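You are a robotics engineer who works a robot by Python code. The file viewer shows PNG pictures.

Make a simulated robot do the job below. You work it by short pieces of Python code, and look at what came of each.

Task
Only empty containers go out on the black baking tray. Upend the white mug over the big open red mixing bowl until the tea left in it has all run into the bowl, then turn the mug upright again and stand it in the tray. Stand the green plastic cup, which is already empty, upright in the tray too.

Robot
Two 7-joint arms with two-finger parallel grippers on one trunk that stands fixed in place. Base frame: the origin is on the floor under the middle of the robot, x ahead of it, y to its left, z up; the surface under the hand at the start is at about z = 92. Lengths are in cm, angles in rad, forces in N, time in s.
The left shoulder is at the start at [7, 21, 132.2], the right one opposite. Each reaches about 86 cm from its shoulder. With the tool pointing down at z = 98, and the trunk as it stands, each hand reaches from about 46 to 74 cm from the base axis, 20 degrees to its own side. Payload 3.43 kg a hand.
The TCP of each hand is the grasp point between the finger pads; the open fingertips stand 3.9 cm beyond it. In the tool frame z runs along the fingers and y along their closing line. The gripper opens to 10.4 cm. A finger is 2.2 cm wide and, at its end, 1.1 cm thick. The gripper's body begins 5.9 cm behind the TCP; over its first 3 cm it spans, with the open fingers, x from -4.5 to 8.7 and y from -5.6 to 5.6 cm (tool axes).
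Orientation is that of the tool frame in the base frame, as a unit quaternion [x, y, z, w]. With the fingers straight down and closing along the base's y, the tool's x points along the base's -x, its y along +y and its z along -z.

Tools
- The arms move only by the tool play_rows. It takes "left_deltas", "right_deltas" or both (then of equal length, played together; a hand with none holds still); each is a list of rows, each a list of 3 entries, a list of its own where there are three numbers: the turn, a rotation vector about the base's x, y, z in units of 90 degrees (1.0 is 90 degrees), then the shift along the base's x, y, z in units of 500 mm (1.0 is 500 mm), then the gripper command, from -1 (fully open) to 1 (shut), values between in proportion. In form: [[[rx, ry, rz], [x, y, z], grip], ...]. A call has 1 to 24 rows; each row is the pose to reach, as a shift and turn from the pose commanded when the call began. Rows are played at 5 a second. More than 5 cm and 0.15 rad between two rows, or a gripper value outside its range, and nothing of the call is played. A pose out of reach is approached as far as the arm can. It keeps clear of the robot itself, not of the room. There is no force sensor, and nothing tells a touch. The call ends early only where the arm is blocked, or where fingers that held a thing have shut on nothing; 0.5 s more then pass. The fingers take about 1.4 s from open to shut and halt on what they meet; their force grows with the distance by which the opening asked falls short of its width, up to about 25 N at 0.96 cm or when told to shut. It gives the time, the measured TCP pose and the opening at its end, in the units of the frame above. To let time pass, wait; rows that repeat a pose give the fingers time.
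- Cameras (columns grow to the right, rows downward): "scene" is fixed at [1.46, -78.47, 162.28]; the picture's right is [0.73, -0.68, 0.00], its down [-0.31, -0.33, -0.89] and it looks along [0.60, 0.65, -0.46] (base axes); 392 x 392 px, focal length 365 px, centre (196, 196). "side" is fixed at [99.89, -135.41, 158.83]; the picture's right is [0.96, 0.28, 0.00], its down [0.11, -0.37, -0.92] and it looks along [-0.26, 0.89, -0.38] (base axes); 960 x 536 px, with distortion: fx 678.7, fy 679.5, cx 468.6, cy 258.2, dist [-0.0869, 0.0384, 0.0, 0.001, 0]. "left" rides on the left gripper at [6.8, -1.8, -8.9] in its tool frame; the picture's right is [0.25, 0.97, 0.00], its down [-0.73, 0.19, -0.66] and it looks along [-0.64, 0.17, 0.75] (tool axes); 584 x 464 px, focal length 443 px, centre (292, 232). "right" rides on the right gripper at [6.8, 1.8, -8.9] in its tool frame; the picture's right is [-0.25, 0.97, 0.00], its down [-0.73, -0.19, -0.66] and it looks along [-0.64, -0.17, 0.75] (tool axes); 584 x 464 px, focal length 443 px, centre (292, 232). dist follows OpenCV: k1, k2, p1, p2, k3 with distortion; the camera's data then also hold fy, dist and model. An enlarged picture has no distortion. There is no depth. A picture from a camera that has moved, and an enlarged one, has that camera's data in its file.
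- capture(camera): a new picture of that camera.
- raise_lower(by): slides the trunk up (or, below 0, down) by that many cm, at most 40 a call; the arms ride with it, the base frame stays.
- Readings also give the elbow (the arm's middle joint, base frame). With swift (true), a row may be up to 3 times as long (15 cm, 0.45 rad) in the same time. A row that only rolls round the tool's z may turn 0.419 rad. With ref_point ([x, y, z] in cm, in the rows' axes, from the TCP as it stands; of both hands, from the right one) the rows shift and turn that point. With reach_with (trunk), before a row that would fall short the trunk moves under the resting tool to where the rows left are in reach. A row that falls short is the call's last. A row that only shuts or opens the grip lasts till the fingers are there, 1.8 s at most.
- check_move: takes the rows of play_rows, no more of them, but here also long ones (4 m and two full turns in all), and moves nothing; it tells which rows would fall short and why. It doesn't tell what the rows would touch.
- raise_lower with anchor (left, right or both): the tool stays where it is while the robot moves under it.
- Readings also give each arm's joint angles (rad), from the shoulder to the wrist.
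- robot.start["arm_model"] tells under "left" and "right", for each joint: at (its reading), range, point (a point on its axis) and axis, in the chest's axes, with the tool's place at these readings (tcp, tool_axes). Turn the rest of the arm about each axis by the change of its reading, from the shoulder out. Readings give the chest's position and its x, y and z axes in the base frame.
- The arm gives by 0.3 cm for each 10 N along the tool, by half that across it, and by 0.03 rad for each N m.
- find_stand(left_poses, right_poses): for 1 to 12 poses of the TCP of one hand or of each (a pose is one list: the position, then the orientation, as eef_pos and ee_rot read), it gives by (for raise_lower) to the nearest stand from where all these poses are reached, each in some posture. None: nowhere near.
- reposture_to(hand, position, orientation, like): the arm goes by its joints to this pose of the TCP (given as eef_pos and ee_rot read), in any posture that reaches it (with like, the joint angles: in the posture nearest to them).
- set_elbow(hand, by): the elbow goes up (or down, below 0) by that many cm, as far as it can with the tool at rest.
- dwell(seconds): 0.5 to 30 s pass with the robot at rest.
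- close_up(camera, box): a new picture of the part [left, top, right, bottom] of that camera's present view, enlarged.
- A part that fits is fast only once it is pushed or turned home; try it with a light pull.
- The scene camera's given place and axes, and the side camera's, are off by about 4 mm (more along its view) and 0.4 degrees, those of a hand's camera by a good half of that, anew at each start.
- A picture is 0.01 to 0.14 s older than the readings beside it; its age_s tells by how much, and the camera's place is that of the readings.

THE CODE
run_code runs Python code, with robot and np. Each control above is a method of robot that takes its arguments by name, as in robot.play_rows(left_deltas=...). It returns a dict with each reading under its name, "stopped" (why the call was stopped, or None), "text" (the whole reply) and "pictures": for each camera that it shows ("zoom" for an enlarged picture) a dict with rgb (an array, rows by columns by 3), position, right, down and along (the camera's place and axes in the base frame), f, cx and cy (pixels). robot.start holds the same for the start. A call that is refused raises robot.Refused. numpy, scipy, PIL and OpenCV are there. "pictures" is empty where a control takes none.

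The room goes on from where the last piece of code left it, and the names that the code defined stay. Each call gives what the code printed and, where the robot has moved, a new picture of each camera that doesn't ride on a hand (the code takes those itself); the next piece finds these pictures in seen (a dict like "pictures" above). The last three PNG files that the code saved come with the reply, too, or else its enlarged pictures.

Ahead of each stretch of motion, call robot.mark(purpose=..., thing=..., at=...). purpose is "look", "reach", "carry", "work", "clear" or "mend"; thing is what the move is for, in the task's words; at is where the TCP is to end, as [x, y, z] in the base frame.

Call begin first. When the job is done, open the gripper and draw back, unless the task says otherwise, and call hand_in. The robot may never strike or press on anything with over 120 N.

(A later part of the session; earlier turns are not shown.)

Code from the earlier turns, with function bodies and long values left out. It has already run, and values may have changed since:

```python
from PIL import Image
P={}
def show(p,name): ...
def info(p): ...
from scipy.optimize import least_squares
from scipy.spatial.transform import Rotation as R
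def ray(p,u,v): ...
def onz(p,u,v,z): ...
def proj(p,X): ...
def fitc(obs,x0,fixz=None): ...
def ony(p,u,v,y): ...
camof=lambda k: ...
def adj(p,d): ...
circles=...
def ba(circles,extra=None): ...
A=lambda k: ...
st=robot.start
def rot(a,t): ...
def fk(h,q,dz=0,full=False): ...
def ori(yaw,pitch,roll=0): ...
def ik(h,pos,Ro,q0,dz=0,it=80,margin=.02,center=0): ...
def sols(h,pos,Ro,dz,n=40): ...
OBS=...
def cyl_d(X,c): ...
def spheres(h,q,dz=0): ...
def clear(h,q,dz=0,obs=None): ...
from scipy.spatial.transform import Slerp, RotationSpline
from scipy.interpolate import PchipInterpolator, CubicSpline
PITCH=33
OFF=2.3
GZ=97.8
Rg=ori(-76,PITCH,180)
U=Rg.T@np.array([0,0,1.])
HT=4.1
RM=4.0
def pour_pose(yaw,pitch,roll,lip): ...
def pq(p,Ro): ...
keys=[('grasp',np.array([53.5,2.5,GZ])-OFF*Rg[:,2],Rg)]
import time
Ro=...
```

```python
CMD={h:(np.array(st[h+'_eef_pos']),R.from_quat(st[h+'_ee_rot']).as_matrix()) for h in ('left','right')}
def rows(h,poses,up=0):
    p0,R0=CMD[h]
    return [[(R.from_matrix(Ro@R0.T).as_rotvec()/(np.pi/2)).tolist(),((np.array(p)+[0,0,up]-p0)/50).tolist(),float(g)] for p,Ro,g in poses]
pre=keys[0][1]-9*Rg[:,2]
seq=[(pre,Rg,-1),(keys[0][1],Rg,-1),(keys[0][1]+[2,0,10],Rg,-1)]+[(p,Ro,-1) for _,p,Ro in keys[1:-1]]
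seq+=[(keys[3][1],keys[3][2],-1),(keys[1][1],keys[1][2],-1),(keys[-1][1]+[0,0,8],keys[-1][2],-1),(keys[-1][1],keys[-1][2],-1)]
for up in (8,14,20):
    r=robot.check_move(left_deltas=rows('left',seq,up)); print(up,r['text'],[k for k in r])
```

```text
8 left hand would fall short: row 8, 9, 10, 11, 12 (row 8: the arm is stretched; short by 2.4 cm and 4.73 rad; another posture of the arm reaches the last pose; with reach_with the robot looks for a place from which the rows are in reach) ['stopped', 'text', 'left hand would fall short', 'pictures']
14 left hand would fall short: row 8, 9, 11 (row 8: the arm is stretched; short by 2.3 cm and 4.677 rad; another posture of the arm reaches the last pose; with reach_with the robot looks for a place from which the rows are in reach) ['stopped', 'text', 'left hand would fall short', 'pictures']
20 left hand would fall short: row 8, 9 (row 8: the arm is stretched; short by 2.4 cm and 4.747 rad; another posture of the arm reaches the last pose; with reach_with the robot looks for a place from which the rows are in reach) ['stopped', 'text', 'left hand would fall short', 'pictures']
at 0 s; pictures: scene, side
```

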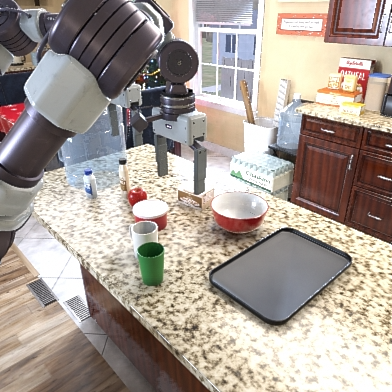

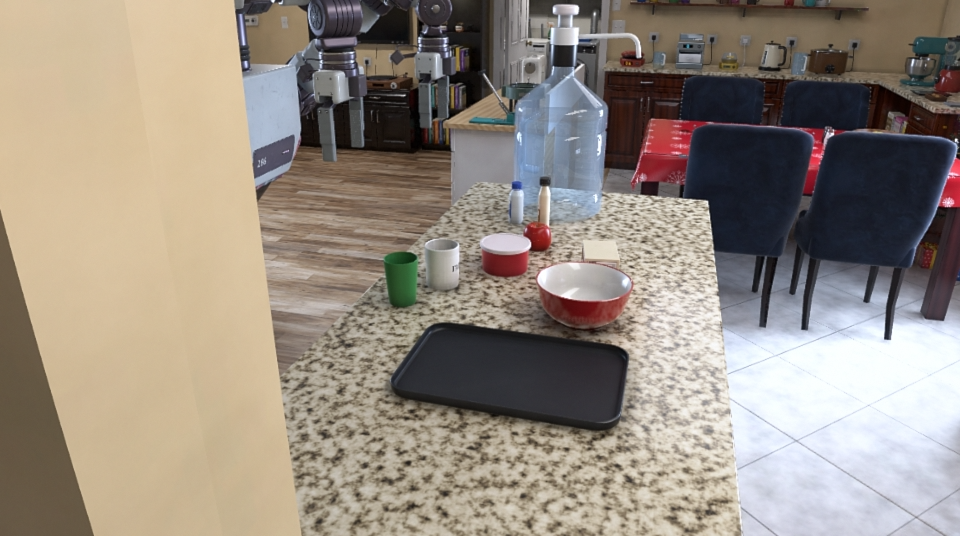

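```python
def rows(h,poses,up=0):
    p0,R0=CMD[h]; out=[]; prev=np.zeros(3)
    for p,Ro,g in poses:
        v=R.from_matrix(Ro@R0.T).as_rotvec(); n=np.linalg.norm(v)
        if n>1e-6:
            v2=v*(n-2*np.pi)/n
            if np.linalg.norm(v2-prev)<np.linalg.norm(v-prev): v=v2
        prev=v
        out.append([(v/(np.pi/2)).tolist(),((np.array(p)+[0,0,up]-p0)/50).tolist(),float(g)])
    return out
for up in (10,14,18):
  for ex in (0,1,2):
    e=np.array([.95,-.31,0])*ex
    s2=[(p+(e if i>3 else 0),Ro,g) for i,(p,Ro,g) in enumerate(seq)]
    r=robot.check_move(left_deltas=rows('left',s2,up)); print(up,ex,r['text'][:150])
```

```text
10 0 every row is in reach
10 1 every row is in reach
10 2 left hand would fall short: row 5, 6, 9 (row 5: the arm is stretched; short by 1.4 cm and 0.105 rad; another posture of the arm reaches the last pose;
14 0 every row is in reach
14 1 every row is in reach
14 2 left hand would fall short: row 5, 6 (row 5: joint 3 at its end (1 is at the shoulder); short by 1.0 cm and 0.07 rad; another posture of the arm reach
18 0 every row is in reach
18 1 every row is in reach
18 2 left hand would fall short: row 5, 6 (row 5: the arm is stretched; short by 1.2 cm and 0.105 rad; another posture of the arm reaches the last pose; wi
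at 0 s; pictures: scene, side
```

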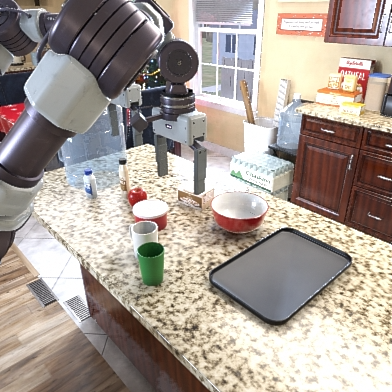

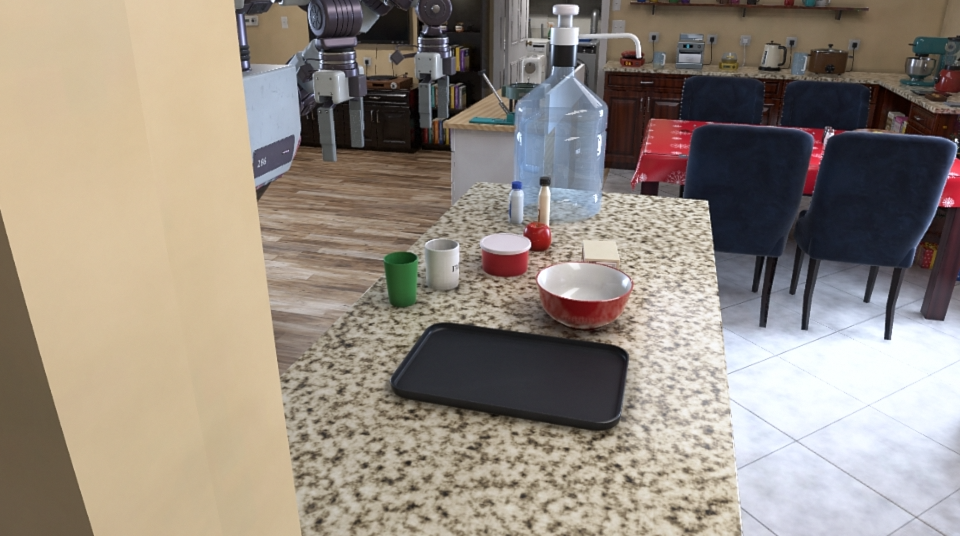

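```python
robot.mark(purpose='reach',thing='white mug',at=[53.0,4.4,99.0])
r=robot.raise_lower(by=-13); print(r['text']); last=r
for h in ('left','right'): CMD[h]=(np.array(r[h+'_eef_pos']),R.from_quat(r[h+'_ee_rot']).as_matrix())
P['l1']=robot.capture(camera='left')['pictures']['left']; show(P['l1'],'a')
P['r1']=robot.capture(camera='right')['pictures']['right']; show(P['r1'],'b')
P['l1z']=robot.close_up(camera='left',box=[180,0,400,170])['pictures']['zoom']; show(P['l1z'],'c')
```

```text
t: 2.2
left_eef_pos: [51.28, 4.59, 120.71]
left_ee_rot: [0.0, 1.0, 0.001, -0.001]
left_grip_width: 10.39
left_joint angles: [2.4, 0.052, -2.033, 1.306, -1.47, 0.894, 2.665]
left_elbow: [31.71, 19.95, 144.52]
right_eef_pos: [44.38, -26.06, 120.55]
right_ee_rot: [0.001, 1.0, 0.001, 0.0]
right_grip_width: 10.42
right_joint angles: [-0.497, 2.553, 0.904, 1.806, -1.443, 0.819, 2.541]
right_elbow: [23.23, -38.87, 145.36]
trunk travel left (down, up): [-68.6, 25.4]
chest position: [0.36, -0.3, 119.22]
chest axes: [[1.0, 0.0, -0.0035], [0.0, 1.0, 0.0012], [0.0035, -0.0012, 1.0]]
at 2 s; pictures: scene, side, a.png, b.png, c.png
```

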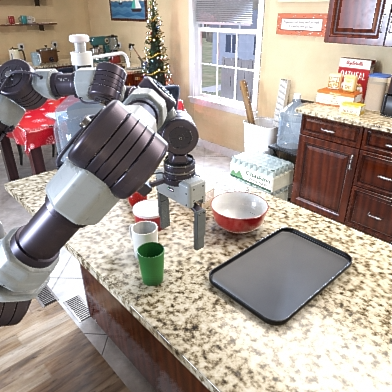

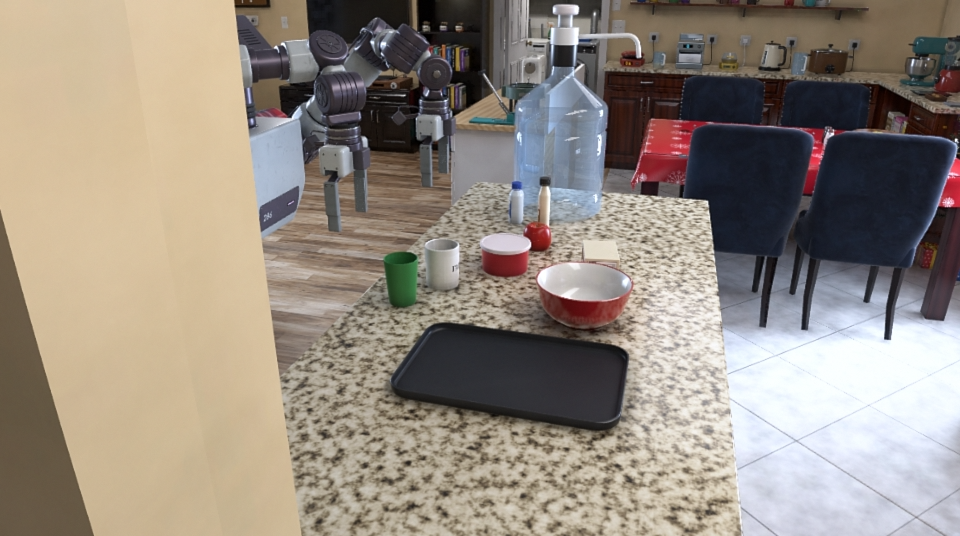

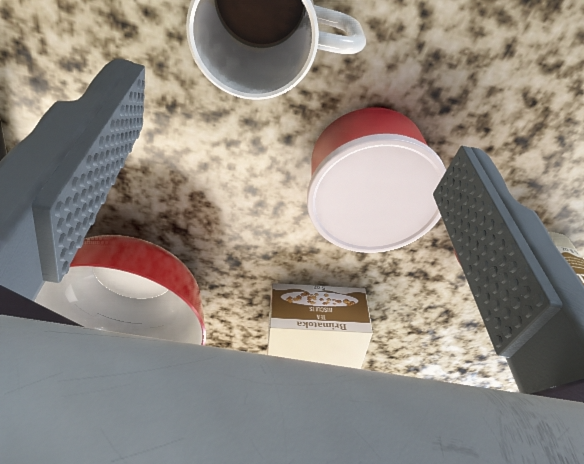

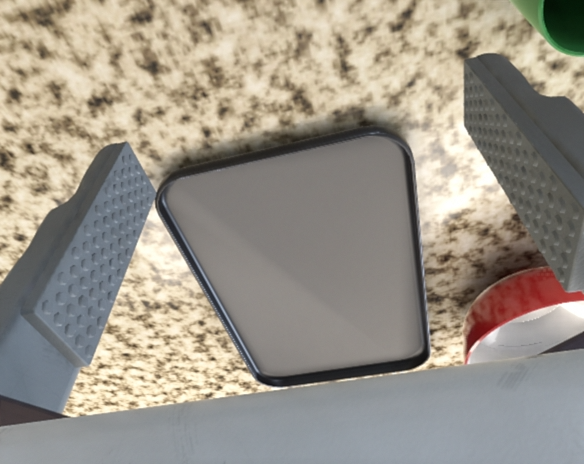

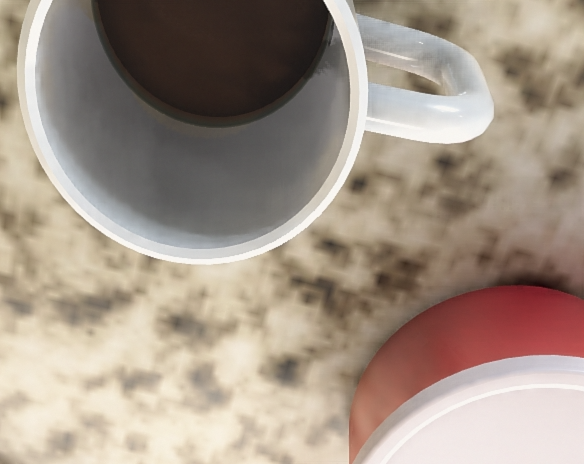

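```python
circles['mug'][0].append(('l1z',[(18,70),(28,5),(60,190),(120,244),(205,265),(290,239),(345,178),(368,85),(352,5)]))
circles['tub'][0].append(('l1',[(308,200),(375,253),(380,134),(325,160),(330,238),(420,238)]))
circles['cup'][0].append(('r1',[(543,10),(552,37),(578,55)]))
D=ba(circles)
for z in (99,100,101):
    print('handle',z,[onz(A('l1z'),u,v,z).round(2) for u,v in [(368,85),(365,131),(445,96),(445,143),(494,112)]])
for z in (93,94,95,96): print('tea',z,onz(A('l1z'),218,127,z).round(2))
for k,pts in [('r1',[(156,200),(170,177),(365,126),(412,150),(430,355),(415,370),(278,386),(255,377)])]:
    print(k,[onz(A(k),u,v,93.6)[:2].round(1).tolist() for u,v in pts])
```

```text
mug [ 53.38   2.63 101.64   4.01]
cup [ 47.64  -8.52 102.14   3.83]
bowl [ 87.15  -6.29 100.68   9.97]
tub [65.25 16.07 98.51  6.28]
table,rm,rc [91.58  3.85  2.98]
[ 0.   0.4  0.3 -0.4  0.7  0.8 -0.9 -0.2  0.3 -1.9 -1.6  0.  -0.2  0.5 -1.1 -0.7 -0.2 -0.2 -0.2  0.   0.5 -0.2  0.5 -0.2 -0.4 -0.2  0.4  0.7  0.  -0.4  0.5
 -0.3 -0.   0.2  0.2 -0.1 -0.2 -0.3  0.5 -0.9 -0.  -0.2 -0.6 -0.1  0.1 -0.  -0.1 -0.1  0.  -0.1  0.4  0.4  0.3 -0.1  0.   0.4 -0.2 -0.1  0.2  0.6 -0.1 -0.4
  0.5 -0.5  0.4 -0.2  0.7 -0.3  0.4 -0.5 -0.8  0.3 -0.3  0.9  0.2  0.2 -1.6 -0.7 -0.2 -0.6  0.6  1.6  0.7  0.8  1.7 -0.4  0.3  0.3 -0.6 -0.2  0.3  0.7 -0.
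 -1.  -0.8 -0.7 -0.6  0.1 -0.1  0.7  1.2 -0.5 -0.3 -0.3 -0.1 -1.2 -0.2 -2.1 -0.4  1.1  2.   1.1 -1.9  0.5 -0.8 -0.5  0.  -0.3  0.3  0.4  0.2  0.1  0.2 -0.2
 -0.4  0.2 -0.   0.1 -0.2 -0. ]
handle 99 [array([52.85,  6.79, 99.  ]), array([53.95,  7.04, 99.  ]), array([52.62,  8.74, 99.  ]), array([53.72,  9.13, 99.  ]), array([52.67, 10.08, 99.  ])]
handle 100 [array([ 52.58,   6.66, 100.  ]), array([ 53.64,   6.9 , 100.  ]), array([ 52.35,   8.55, 100.  ]), array([ 53.41,   8.92, 100.  ]), array([ 52.4 ,   9.84, 100.  ])]
handle 101 [array([ 52.3 ,   6.53, 101.  ]), array([ 53.32,   6.76, 101.  ]), array([ 52.08,   8.35, 101.  ]), array([ 53.11,   8.71, 101.  ]), array([ 52.13,   9.6 , 101.  ])]
tea 93 [56.83  3.5  93.  ]
tea 94 [56.49  3.48 94.  ]
tea 95 [56.15  3.46 95.  ]
tea 96 [55.81  3.44 96.  ]
r1 [[60.2, -44.2], [58.0, -41.7], [57.4, -22.7], [60.9, -18.9], [95.1, -19.1], [98.5, -21.4], [97.6, -42.1], [94.3, -44.7]]
at 2 s; pictures: none, as the robot has not moved
```

```python
def path(keys,n,ease=True):
    # keys: (t,pos,R,grip); returns n poses after the first key
    ts=np.array([k[0] for k in keys],float); ts=(ts-ts[0])/(ts[-1]-ts[0])
    Pp=PchipInterpolator(ts,np.array([k[1] for k in keys],float)); G=PchipInterpolator(ts,[k[3] for k in keys])
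    S=Slerp(ts,R.from_matrix([k[2] for k in keys]))
    s=np.arange(1,n+1)/n
    if ease: s=0.5*s+0.5*(3*s**2-2*s**3)
    s=np.clip(s,0,1)
    return [(Pp(t),S(t).as_matrix(),float(np.clip(G(t),-1,1))) for t in s]
def steps(h,poses):
    p,Ro=CMD[h]; a=[];b=[]
    for p2,R2,g in poses:
        a.append(np.linalg.norm(p2-p)); b.append(R.from_matrix(R2@Ro.T).magnitude()); p,Ro=p2,R2
    return round(max(a),2),round(max(b),3)
def play(h,poses,**kw):
    global last
    r=robot.play_rows(**{h+'_deltas':rows(h,poses)},**kw); last=r
    CMD[h]=(np.array(poses[-1][0],float),poses[-1][1])
    print('stopped',r['stopped']); print('\n'.join(l for l in r['text'].split('\n') if not l.startswith('right' if h=='left' else 'left') and not l.startswith('chest axes')))
    print('err',np.array(r[h+'_eef_pos'])-CMD[h][0],np.degrees(R.from_matrix(R.from_quat(r[h+'_ee_rot']).as_matrix()@CMD[h][1].T).as_rotvec()))
    return r
def chk(h,poses):
    t=robot.check_move(**{h+'_deltas':rows(h,poses)})['text']; print(steps(h,poses),t); return t.startswith('every row')
MUG=np.array([53.4,2.6]); GZ=97.6
Rg=ori(-78,PITCH,180); pg=np.r_[MUG,GZ]-OFF*Rg[:,2]
pre=pg-8*Rg[:,2]
Rmid=Slerp([0,1],R.from_matrix([CMD['left'][1],Rg]))(.6).as_matrix()
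ap=path([(0,*CMD['left'],-1),(.6,[51.3,11.3,110],Rmid,-1),(1,pre,Rg,-1)],15)
for p,Ro,g in ap[::2]: print(p,p+3.9*Ro[:,2],p+Ro@[8.7,-1.8,-8.9])
if chk('left',ap):
    robot.mark(purpose='reach',thing='white mug',at=pg.tolist())
    play('left',ap)
    P['l2']=robot.capture(camera='left')['pictures']['left']; show(P['l2'],'a')
    P['side2']=robot.close_up(camera='side',box=[350,170,520,320])['pictures']['zoom']; show(P['side2'],'b')
```

```text
[ 51.28   5.31 119.98] [ 51.4    5.21 116.09] [ 42.23   4.16 128.64]
[ 51.28   7.21 117.94] [ 51.73   6.78 114.09] [ 41.44   8.01 125.73]
[ 51.28   9.27 115.35] [ 52.06   8.36 111.64] [ 40.96  12.58 121.72]
[ 51.29  10.82 112.48] [ 52.31   9.33 109.02] [ 41.17  16.8  116.95]
[ 51.3   11.3  109.58] [ 52.41   9.22 106.48] [ 42.19  19.65 111.92]
[ 51.39  11.28 106.92] [ 52.42   8.68 104.2 ] [ 43.88  21.37 107.21]
[ 51.51  11.18 104.73] [ 52.37   8.21 102.36] [ 45.78  22.3  103.36]
[ 51.6   11.05 103.21] [ 52.28   7.85 101.09] [ 47.31  22.61 100.76]
(np.float64(1.68), 0.137) every row is in reach
stopped None
t: 6.3
left_eef_pos: [51.43, 11.2, 103.08]
left_ee_rot: [0.553, 0.682, -0.303, 0.372]
left_grip_width: 10.39
left_joint angles: [1.805, 0.976, -1.957, 1.967, -0.367, 0.351, 1.391]
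left_elbow: [28.78, 48.88, 122.95]
left joints allow a turn about the tool's z of: [4.538, -1.571]
trunk travel left (down, up): [-68.6, 25.4]
chest position: [0.48, 0.01, 119.21]
err [-0.17  0.15 -0.13] [-0.32  0.04 -0.13]
at 6 s; pictures: scene, side, a.png, b.png
```

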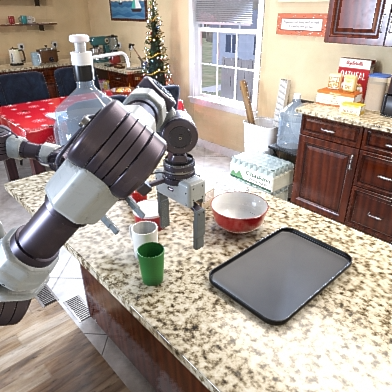

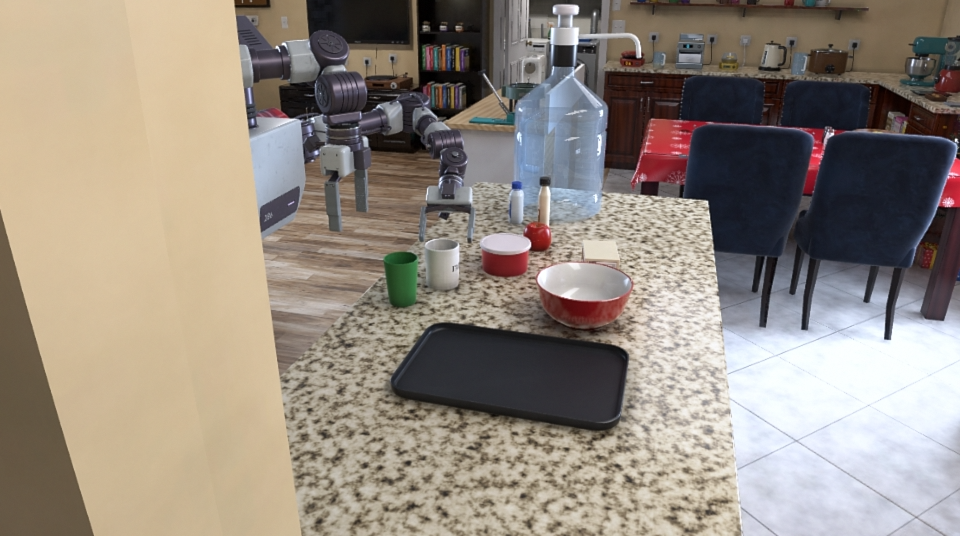

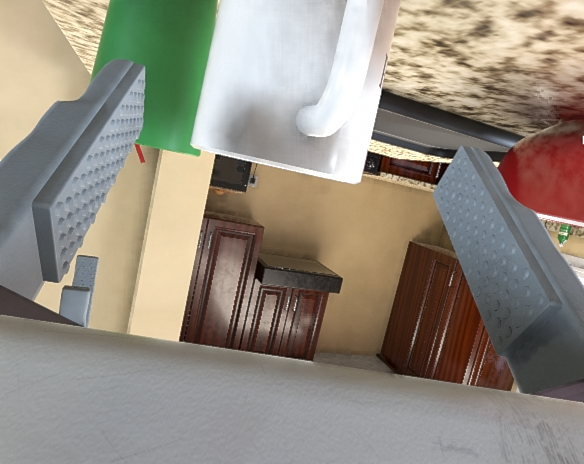

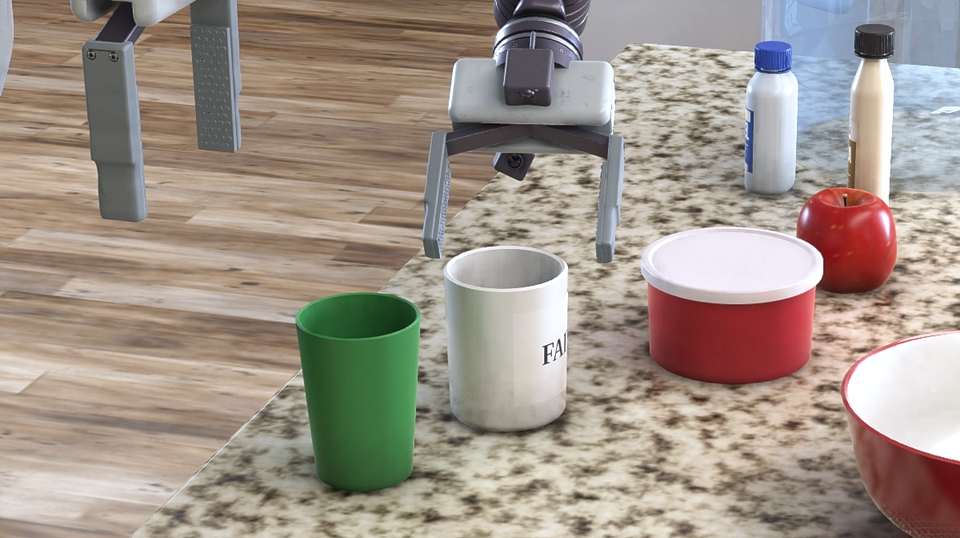

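```python
def meas(h): return np.array(last[h+'_eef_pos']),R.from_quat(last[h+'_ee_rot']).as_matrix()
p,Ro=meas('left')
tips=np.array([p+Ro@[0,s*5.7,3.9] for s in (-1,1)])
print('tips side',proj(A('side2'),tips),'mug',proj(A('side2'),np.array([np.r_[MUG,101.7]+s*4*P['side2']['right'] for s in (-1,1)])))
print('tips hand',proj(P['l2'],np.array([p+Ro@[x,s*5.2,3.7] for s in (-1,1) for x in (1.1,-1.1)])), proj(A('l2'),np.array([p+Ro@[x,s*5.2,3.7] for s in (-1,1) for x in (1.1,-1.1)])))
for pp in (P['l2'],A('l2')):
    o,d1=ray(pp,191,147); o,d2=ray(pp,361,182)
    a=np.arccos(d1@d2)/2; m=(d1+d2)/np.linalg.norm(d1+d2)
    c=o+m*4.0/np.sin(a); print('cam',o,'mug rim',c,'in grasp frame',Rg.T@(c-pg))
    o,d=ray(pp,322,128); t=(9.2-o[1])/d[1]; print('handle top',o+d*t, Rg.T@(o+d*t-pg))
    o,d=ray(pp,170,150); t=(-8.5-o[1])/d[1]; print('cup top',o+d*t)
    o,d=ray(pp,560,217); t=(16-o[1])/d[1]; print('tub',o+d*t)
```

```text
tips side [[427.73 244.91]
 [598.03 249.39]] mug [[443.54 267.59]
 [567.85 267.08]]
tips hand [[117.95  61.83]
 [117.76 130.37]
 [453.59 144.19]
 [423.27 197.68]] [[123.84  62.21]
 [123.12 129.08]
 [451.35 142.73]
 [421.81 195.18]]
cam [ 47.54  21.7  102.16] mug rim [ 54.01   1.64 101.91] in grasp frame [-4.2   0.4   0.85]
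handle top [ 52.71   9.2  100.65] [ 1.03  0.7  -4.9 ]
cup top [ 49.94  -8.5  102.38]
tub [ 54.72  16.   101.89]
cam [ 47.4   22.01 102.2 ] mug rim [ 53.87   1.94 102.  ] in grasp frame [-4.1   0.32  0.52]
handle top [ 52.7    9.2  100.69] [ 1.    0.68 -4.92]
cup top [ 49.82  -8.5  102.49]
tub [ 54.97  16.   101.94]
at 6 s; pictures: none, as the robot has not moved
```

```python
MUG=np.array([53.4,2.4]); GZ=97.8
pg=np.r_[MUG,GZ]-OFF*Rg[:,2]
ap=path([(0,*CMD['left'],-1),(1,pg,Rg,-1)],6)
if chk('left',ap):
    robot.mark(purpose='reach',thing='white mug',at=pg.tolist())
    play('left',ap)
    P['l3']=robot.capture(camera='left')['pictures']['left']; show(P['l3'],'a')
    P['side3']=robot.close_up(camera='side',box=[370,195,510,315])['pictures']['zoom']; show(P['side3'],'b')
    P['scene3']=robot.close_up(camera='scene',box=[100,200,180,280])['pictures']['zoom']; Image.fromarray(P['scene3']['rgb']).resize((784,784),Image.LANCZOS).save('c.png')
```

```text
(np.float64(1.64), 0.0) every row is in reach
stopped None
t: 8.7
left_eef_pos: [52.81, 4.48, 98.92]
left_ee_rot: [0.553, 0.682, -0.303, 0.372]
left_grip_width: 10.39
left_joint angles: [1.665, 0.794, -1.925, 1.908, -0.3, 0.204, 1.398]
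left_elbow: [34.0, 44.26, 120.81]
left joints allow a turn about the tool's z of: [4.538, -1.571]
trunk travel left (down, up): [-68.6, 25.4]
chest position: [0.5, -0.02, 119.21]
err [-0.19  0.19 -0.13] [-0.32  0.04 -0.13]
at 9 s; pictures: scene, side, a.png, b.png, c.png
```

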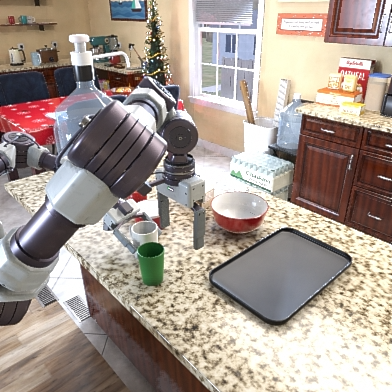

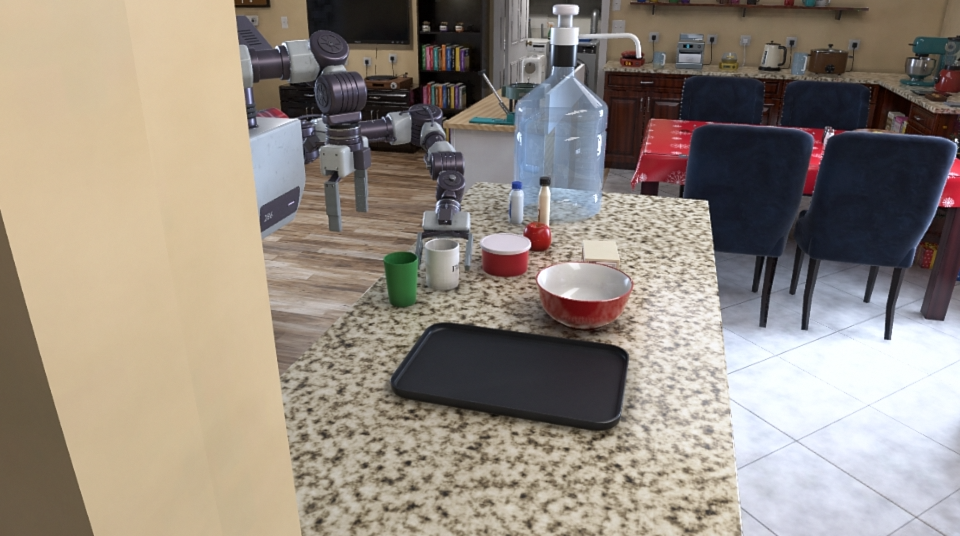

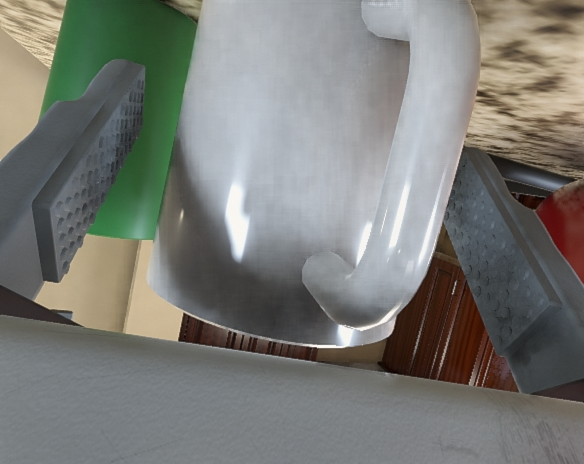

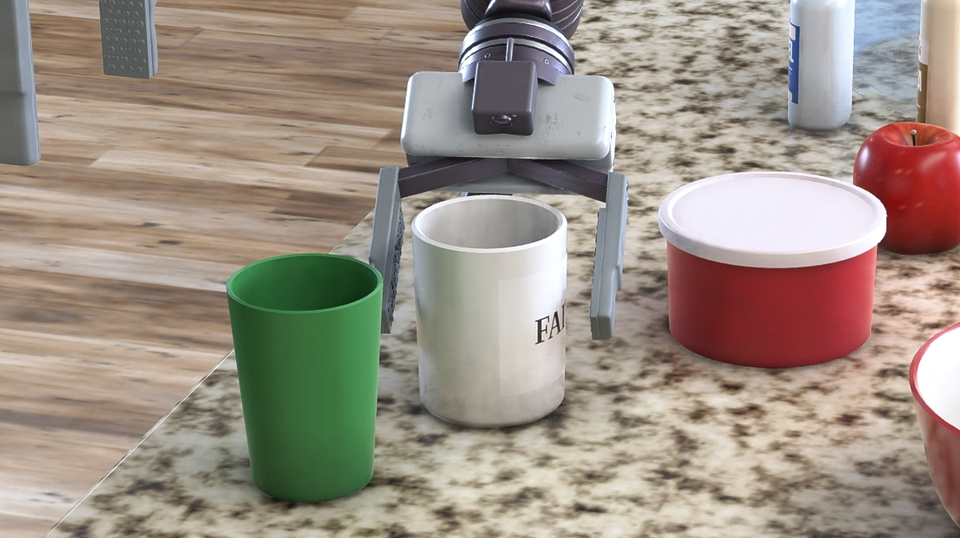

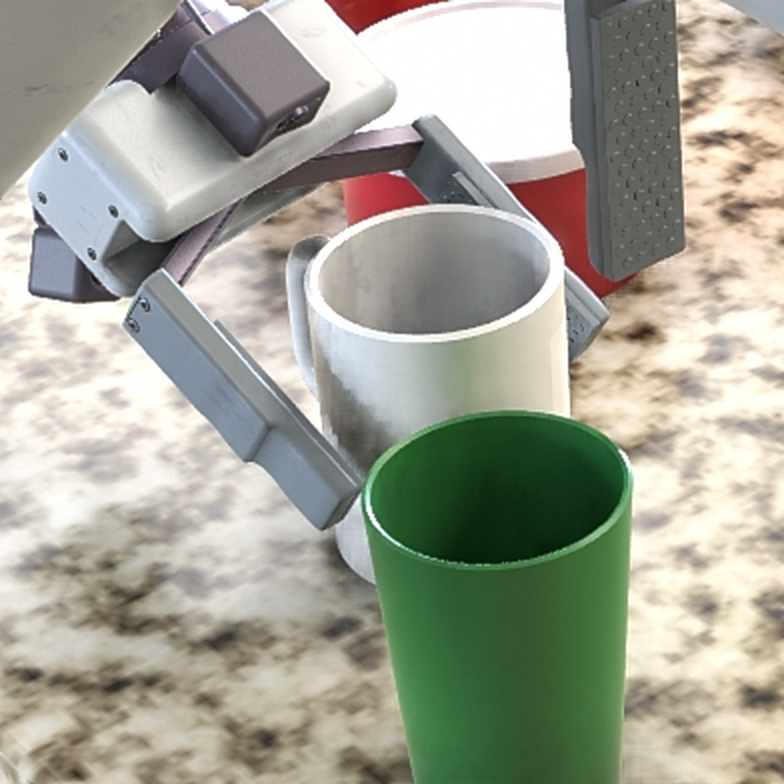

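```python
p,Ro=meas('left')
def res(x):
    out=[]
    for u,v in [(150,291),(200,324),(260,340),(340,347),(388,338)]:
        q=onz(P['l3'],u,v,x[2]); out.append((np.hypot(*(q[:2]-x[:2]))-4)*.5)
    for k,u,v in [('l3',201,5),('l3',155,235),('l2',191,146),('l2',361,181),('l2',218,3),('l2',399,3)]:
        o,d=ray(P[k],u,v); d=d[:2]/np.linalg.norm(d[:2]); w=x[:2]-o[:2]; out.append(abs(d[0]*w[1]-d[1]*w[0])-4)
    out.append(x[2]-101.95)
    return out
s=least_squares(res,[53.4,2.4,102]); print(s.x,s.fun, Ro.T@(np.r_[s.x[:2],GZ]-p))
print('scene tips',proj(A('scene3'),np.array([p+Ro@[x,s_*5.7,3.9] for s_ in (-1,1) for x in (1.1,-1.1)]))*2)
print('scene mug',proj(A('scene3'),[53.4,2.6,101.7])*2)
```

```text
[ 53.91   1.63 102.  ] [ 0.06  0.09  0.01 -0.07 -0.02 -0.01  0.11 -0.09  0.07 -0.11 -0.1   0.05] [-0.69  0.5   3.14]
scene tips [[335.02 521.65]
 [358.42 485.71]
 [578.47 352.65]
 [603.3  317.1 ]]
scene mug [[435.88 270.24]]
at 9 s; pictures: none, as the robot has not moved
```

```python
robot.mark(purpose='reach',thing='white mug',at=pg.tolist())
play('left',[(pg,Rg,1)])
P['l4']=robot.capture(camera='left')['pictures']['left']; show(P['l4'],'a')
P['side4']=robot.close_up(camera='side',box=[370,195,510,315])['pictures']['zoom']; show(P['side4'],'b')
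P['scene4']=robot.close_up(camera='scene',box=[100,200,180,280])['pictures']['zoom']; Image.fromarray(P['scene4']['rgb']).resize((784,784),Image.LANCZOS).save('c.png')
```

```text
stopped None
t: 10.0
left_eef_pos: [52.78, 4.5, 98.87]
left_ee_rot: [0.553, 0.682, -0.303, 0.371]
left_grip_width: 7.78
left_joint angles: [1.665, 0.794, -1.925, 1.908, -0.302, 0.206, 1.396]
left_elbow: [34.0, 44.26, 120.81]
left joints allow a turn about the tool's z of: [4.538, -1.571]
trunk travel left (down, up): [-68.6, 25.4]
chest position: [0.51, -0.03, 119.21]
err [-0.22  0.21 -0.18] [-0.26  0.12 -0.17]
at 10 s; pictures: scene, side, a.png, b.png, c.png
```

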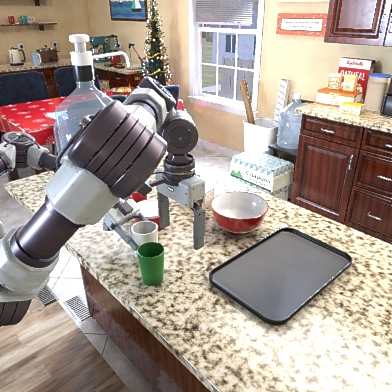

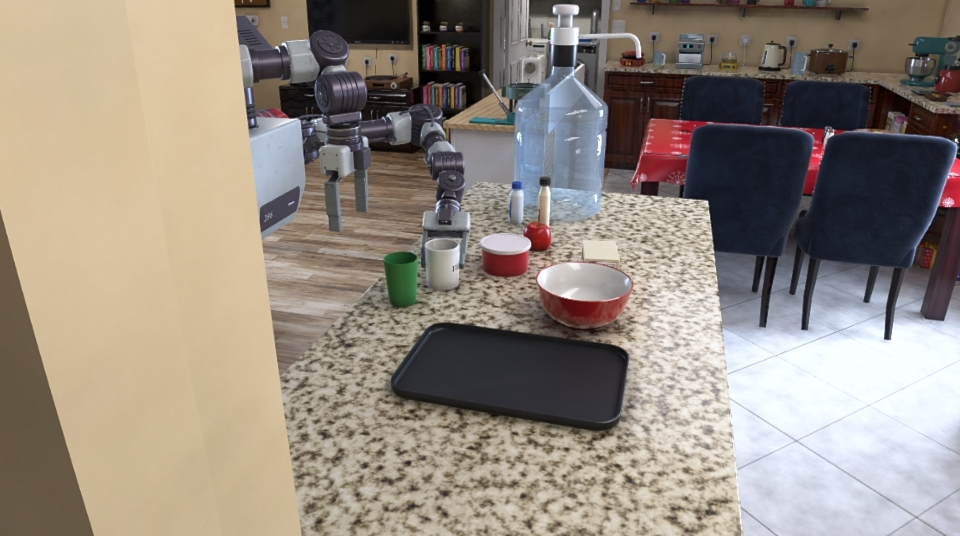

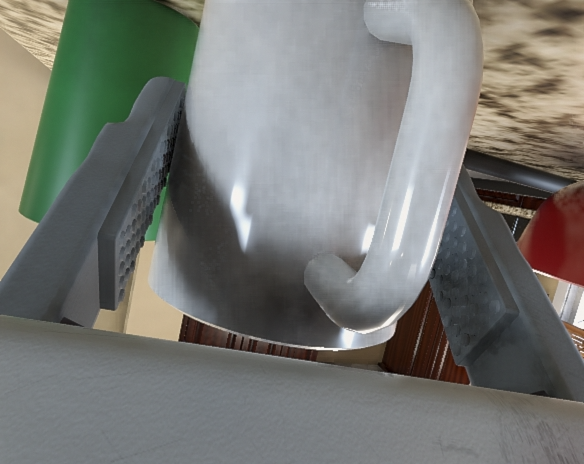

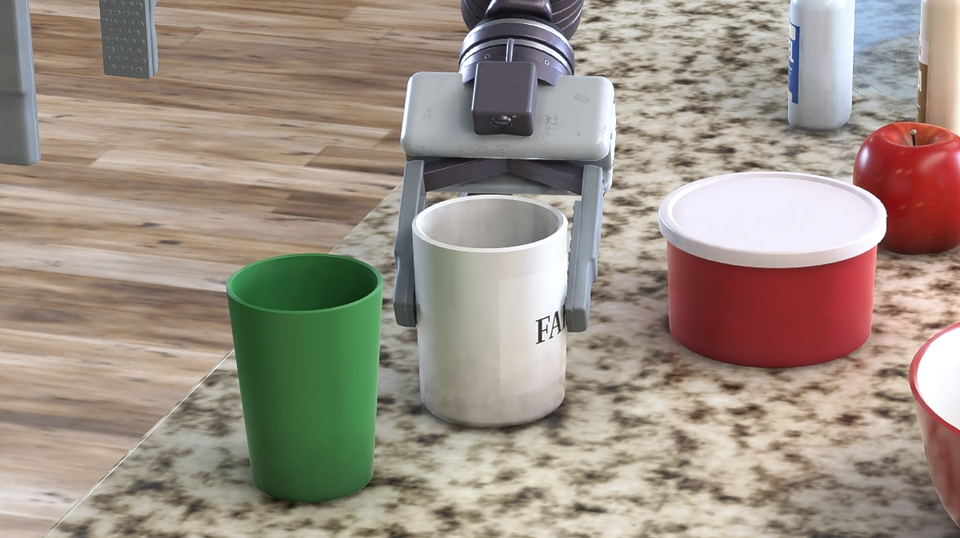

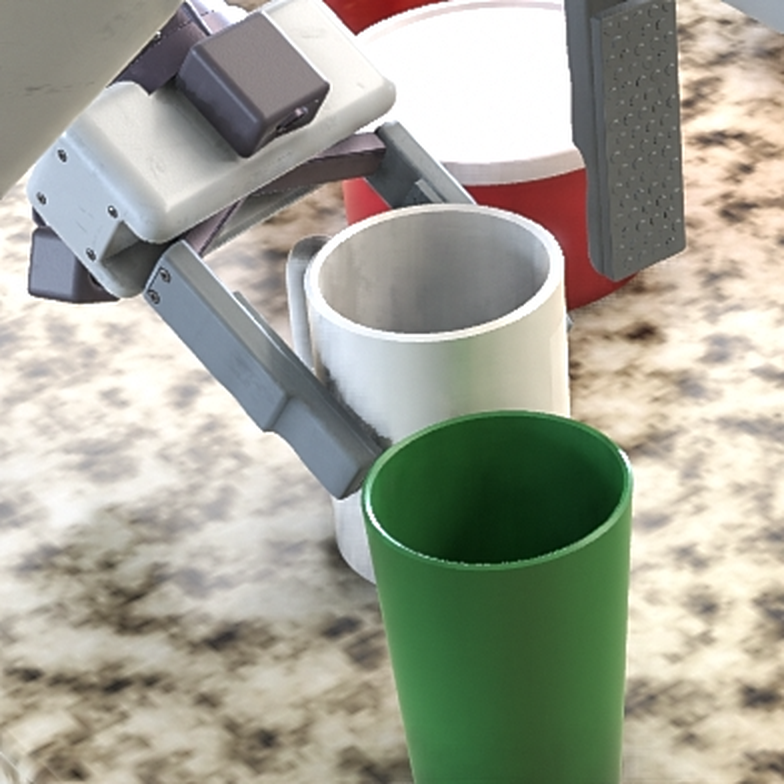

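```python
OFF=2.5; HT=4.3; HB=5.8
U=Rg.T@np.array([0,0,1.]); V=np.cross([0,1,0],U)
ang=np.linspace(0,2*np.pi,24,endpoint=False)
mugpts=np.array([np.array([0,0,OFF])+h*U+4*(np.cos(a)*V+np.sin(a)*np.array([0,1,0])) for h in np.linspace(-HB,HT,5) for a in ang])
handpts=np.array([[x,y,z] for x in (-1.1,1.1) for y in (-5.6,5.6) for z in (3.9,0,-4)]+[[x,y,z] for x in (-4.5,0,3) for y in (-5.6,0,5.6) for z in (-5.9,-12)]+[[x,y,z] for x,z in ((8.7,-8),(10,-11.5)) for y in (-4.5,1)]+[[5.5*np.cos(a),5.5*np.sin(a),z] for a in ang for z in (-16,-20,-24)])
def clr(poses,pts,obs=OBS):
    return {k:round(float(min(cyl_d(p+pts@Ro.T,c).min() for p,Ro,g in poses)),1) for k,c in obs.items()}
LIP=[85.4,-4.7]
rk=[30,60,75,90,120,170]
fp=PchipInterpolator(rk,[[-22,24,83.5,-3.5,112.8],[-19,15,85.2,-4.5,109.2],[-18,11,85.4,-4.7,107.2],[-18,8,85.8,-4.8,105.8],[-18,3,86.6,-5.3,105.0],[-18,-3,87,-6,105.0]])
def PP(roll):
    v=fp(roll); p,Ro,t,u=pour_pose(v[0],v[1],roll,v[2:]); return p,Ro,1
for a in rk: v=fp(a); print(a,pour_pose(v[0],v[1],a,v[2:])[::2])
carry=path([(0,pg,Rg,1),(.17,pg+[.4,0,6],ori(-76,33,180),1),(.42,[62,3.3,110.8],ori(-57,33,180),1),(.72,[76,1,112.3],ori(-33,33,180),1),(1,*PP(30))],22)
print(clr(carry,mugpts),clr(carry,handpts)); chk('left',carry)
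pour=[PP(a) for a in np.linspace(30,170,15)]
print(clr(pour,mugpts),clr(pour,handpts))
print(robot.check_move(left_deltas=rows('left',carry[2::3]+pour))['text'])
```

```text
30 (array([ 85.48,   1.08, 111.87]), np.float64(27.743325738631736))
60 (array([ 87.28,   0.09, 110.85]), np.float64(56.906307529606785))
75 (array([ 87.12,  -0.46, 110.11]), np.float64(71.51853457692897))
90 (array([ 87.  ,  -1.13, 109.81]), np.float64(85.65286173720787))
120 (array([ 86.21,  -3.18, 110.49]), np.float64(112.97045397505552))
170 (array([ 83.46,  -5.19, 110.62]), np.float64(148.57260357400548))
{'cup': 4.5, 'tub': 6.1, 'bowl': 2.9, 'apple': 22.4, 'blue': 43.0, 'van': 42.2, 'jug': 46.8, 'box': 7.2} {'cup': 4.2, 'tub': 3.5, 'bowl': 5.9, 'apple': 15.5, 'blue': 23.7, 'van': 25.6, 'jug': 29.0, 'box': 10.3}
(np.float64(2.89), 0.089) every row is in reach
{'cup': 29.3, 'tub': 18.7, 'bowl': 2.6, 'apple': 27.7, 'blue': 51.4, 'van': 46.1, 'jug': 48.9, 'box': 7.1} {'cup': 10.1, 'tub': 7.8, 'bowl': 2.6, 'apple': 17.8, 'blue': 38.1, 'van': 35.2, 'jug': 37.7, 'box': 6.3}
every row is in reach
at 10 s; pictures: scene, side
```

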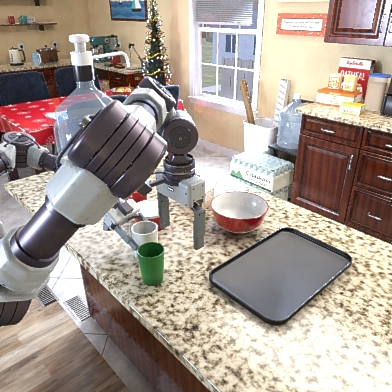

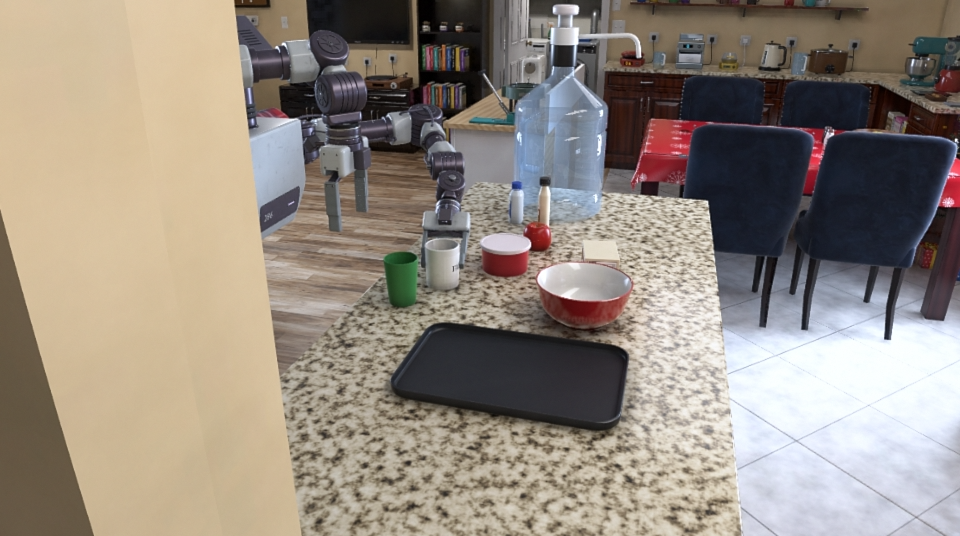

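```python
robot.mark(purpose='carry',thing='white mug',at=carry[-1][0].tolist())
play('left',carry)
P['l5']=robot.capture(camera='left')['pictures']['left']; show(P['l5'],'a')
P['side5']=robot.close_up(camera='side',box=[490,170,670,335])['pictures']['zoom']; show(P['side5'],'b')
P['scene5']=robot.close_up(camera='scene',box=[185,140,285,240])['pictures']['zoom']; Image.fromarray(P['scene5']['rgb']).resize((784,784),Image.LANCZOS).save('c.png')
```

```text
stopped None
t: 15.0
left_eef_pos: [85.21, 1.24, 111.84]
left_ee_rot: [0.37, 0.754, 0.038, 0.542]
left_grip_width: 7.84
left_joint angles: [1.799, 0.105, -2.046, 0.82, -0.337, -0.072, 1.6]
left_elbow: [42.26, 21.85, 125.74]
left joints allow a turn about the tool's z of: [5.061, -4.189]
trunk travel left (down, up): [-68.6, 25.4]
chest position: [0.65, -0.09, 119.13]
err [-0.27  0.16 -0.03] [ 0.2   0.14 -0.19]
at 15 s; pictures: scene, side, a.png, b.png, c.png
```

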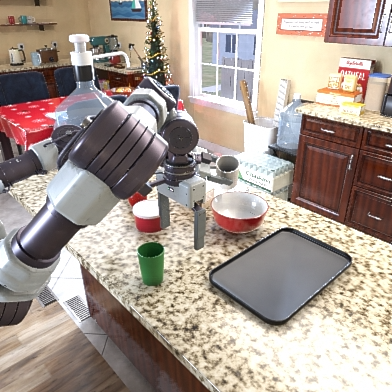

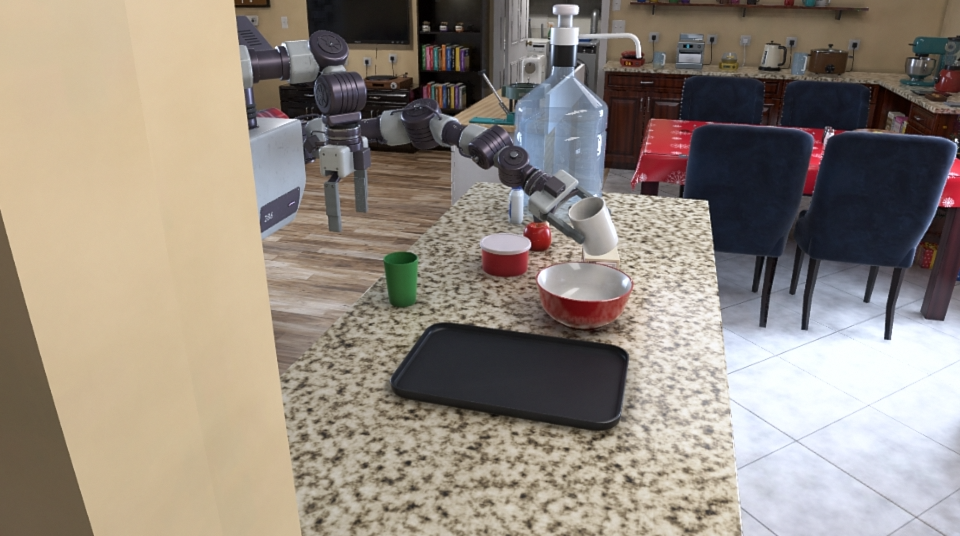

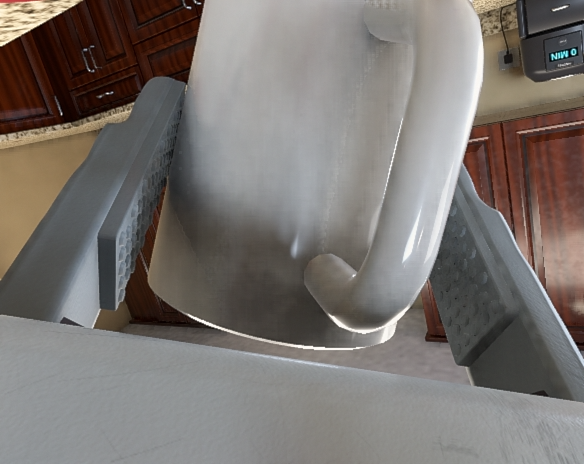

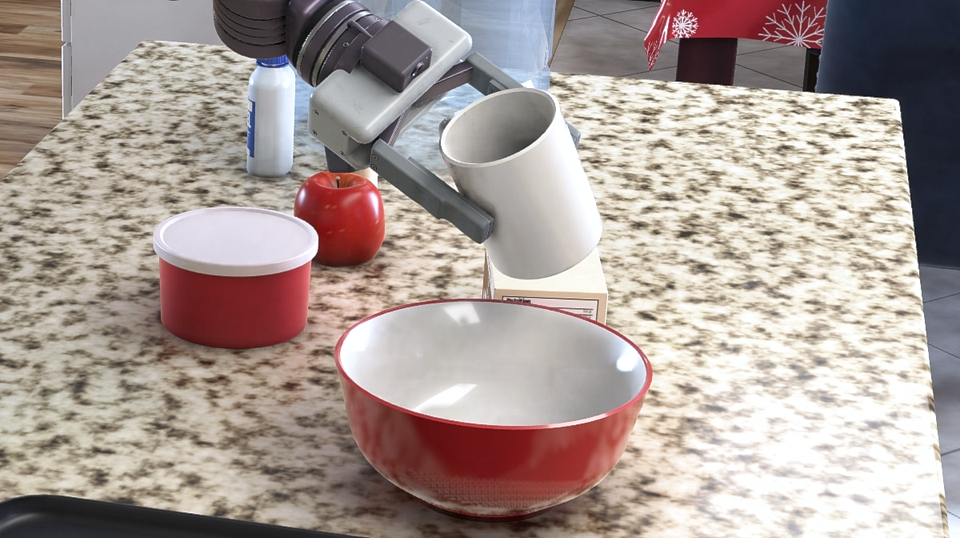

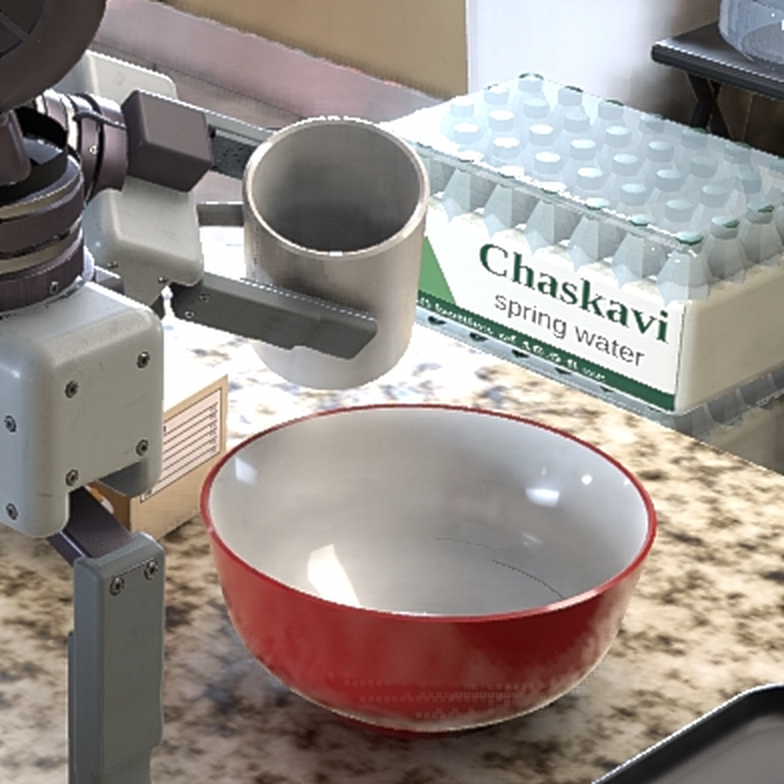

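```python
def tri(obs):
    M=np.zeros((3,3)); b=np.zeros(3)
    for p,u,v in obs:
        o,d=ray(p,u,v); N=np.eye(3)-np.outer(d,d); M+=N; b+=N@o
    return np.linalg.solve(M,b)
p,Ro=CMD['left']
print('mouth pred',p+Ro@(np.array([0,0,OFF])+HT*U),'seen',tri([(A('side5'),499,128),(A('scene5'),337/2,188/2)]))
P['side5a']=A('side5');P['scene5a']=A('scene5')
print(fitc([('side5a',[(335,355),(653,372),(480,299),(510,430),(400,410),(610,416)]),('scene5a',[(u/2,v/2) for u,v in [(200,502),(658,525),(410,404),(440,622),(290,592),(590,593)]])],[87,-6,101,10]))
rolls=np.r_[np.cumsum([4,6.5,7.5,7.5,6.5,5,4,3.3,3,3,3,3,3,3,3,3,3.5,4,5,6,7,7.5,7.5,7.5])+30]
print(rolls)
pour1=[PP(a) for a in rolls]; chk('left',pour1)
```

```text
mouth pred [ 86.12  -1.12 114.66] seen [ 86.17  -1.02 114.48]
(array([ 87.29,  -6.08, 100.59,   9.98]), np.float64(0.22))
[ 34.   40.5  48.   55.5  62.   67.   71.   74.3  77.3  80.3  83.3  86.3  89.3  92.3  95.3  98.3 101.8 105.8 110.8 116.8 123.8 131.3 138.8 146.3]
(np.float64(0.66), 0.133) every row is in reach
at 15 s; pictures: scene, side
```

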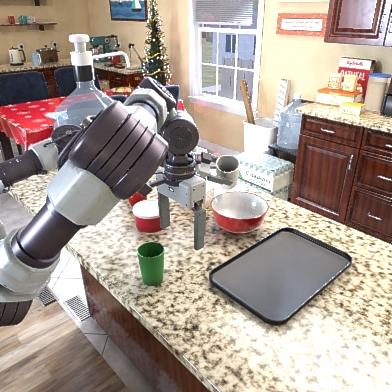

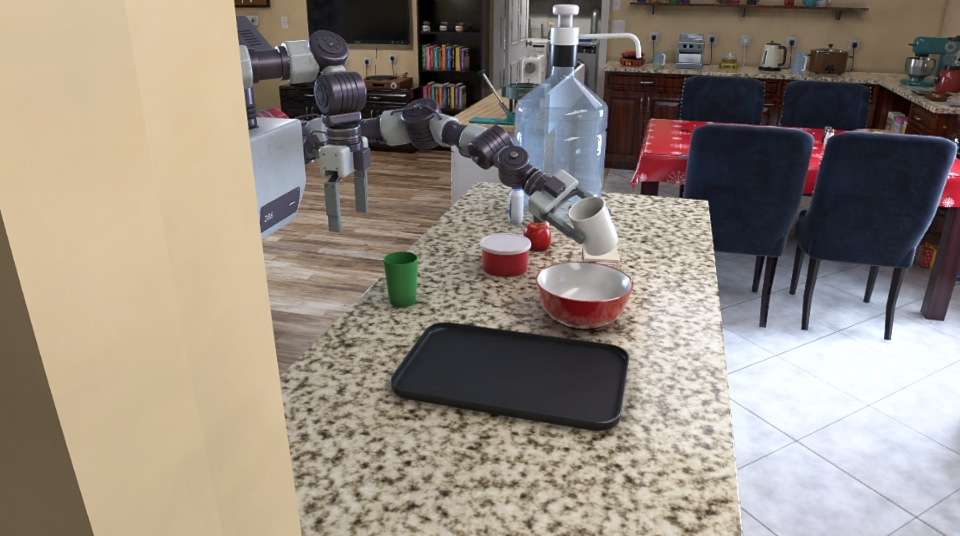

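```python
rolls=np.cumsum([3,5.5,6.5,6.5,5,4,3,2.5,2.2,2.2,2.2,2.2,2.2,2.2,2.2,2.2,2.2,2.2,2.4,2.6,2.8,3,3,3])+30
pour1=[PP(a) for a in rolls]; print(rolls[-1])
if chk('left',pour1):
    robot.mark(purpose='work',thing='white mug',at=PP(170)[0].tolist())
    play('left',pour1)
    P['side6']=robot.close_up(camera='side',box=[490,190,670,335])['pictures']['zoom']; show(P['side6'],'b')
    P['scene6']=robot.close_up(camera='scene',box=[185,140,285,240])['pictures']['zoom']; Image.fromarray(P['scene6']['rgb']).resize((784,784),Image.LANCZOS).save('c.png')
    P['l6']=robot.capture(camera='left')['pictures']['left']; show(P['l6'],'a')
```

```text
104.80000000000003
(np.float64(0.56), 0.115) every row is in reach
stopped None
t: 21.1
left_eef_pos: [86.55, -1.98, 110.01]
left_ee_rot: [0.65, 0.355, 0.462, 0.488]
left_grip_width: 7.79
left_joint angles: [1.656, 0.037, -2.152, 0.792, 0.047, -0.401, 0.291]
left_elbow: [42.69, 19.59, 120.44]
left joints allow a turn about the tool's z of: [3.665, -5.061]
trunk travel left (down, up): [-68.6, 25.4]
chest position: [0.68, -0.1, 119.15]
err [-0.19  0.1  -0.11] [0.05 0.18 0.07]
at 22 s; pictures: scene, side, b.png, c.png, a.png
```

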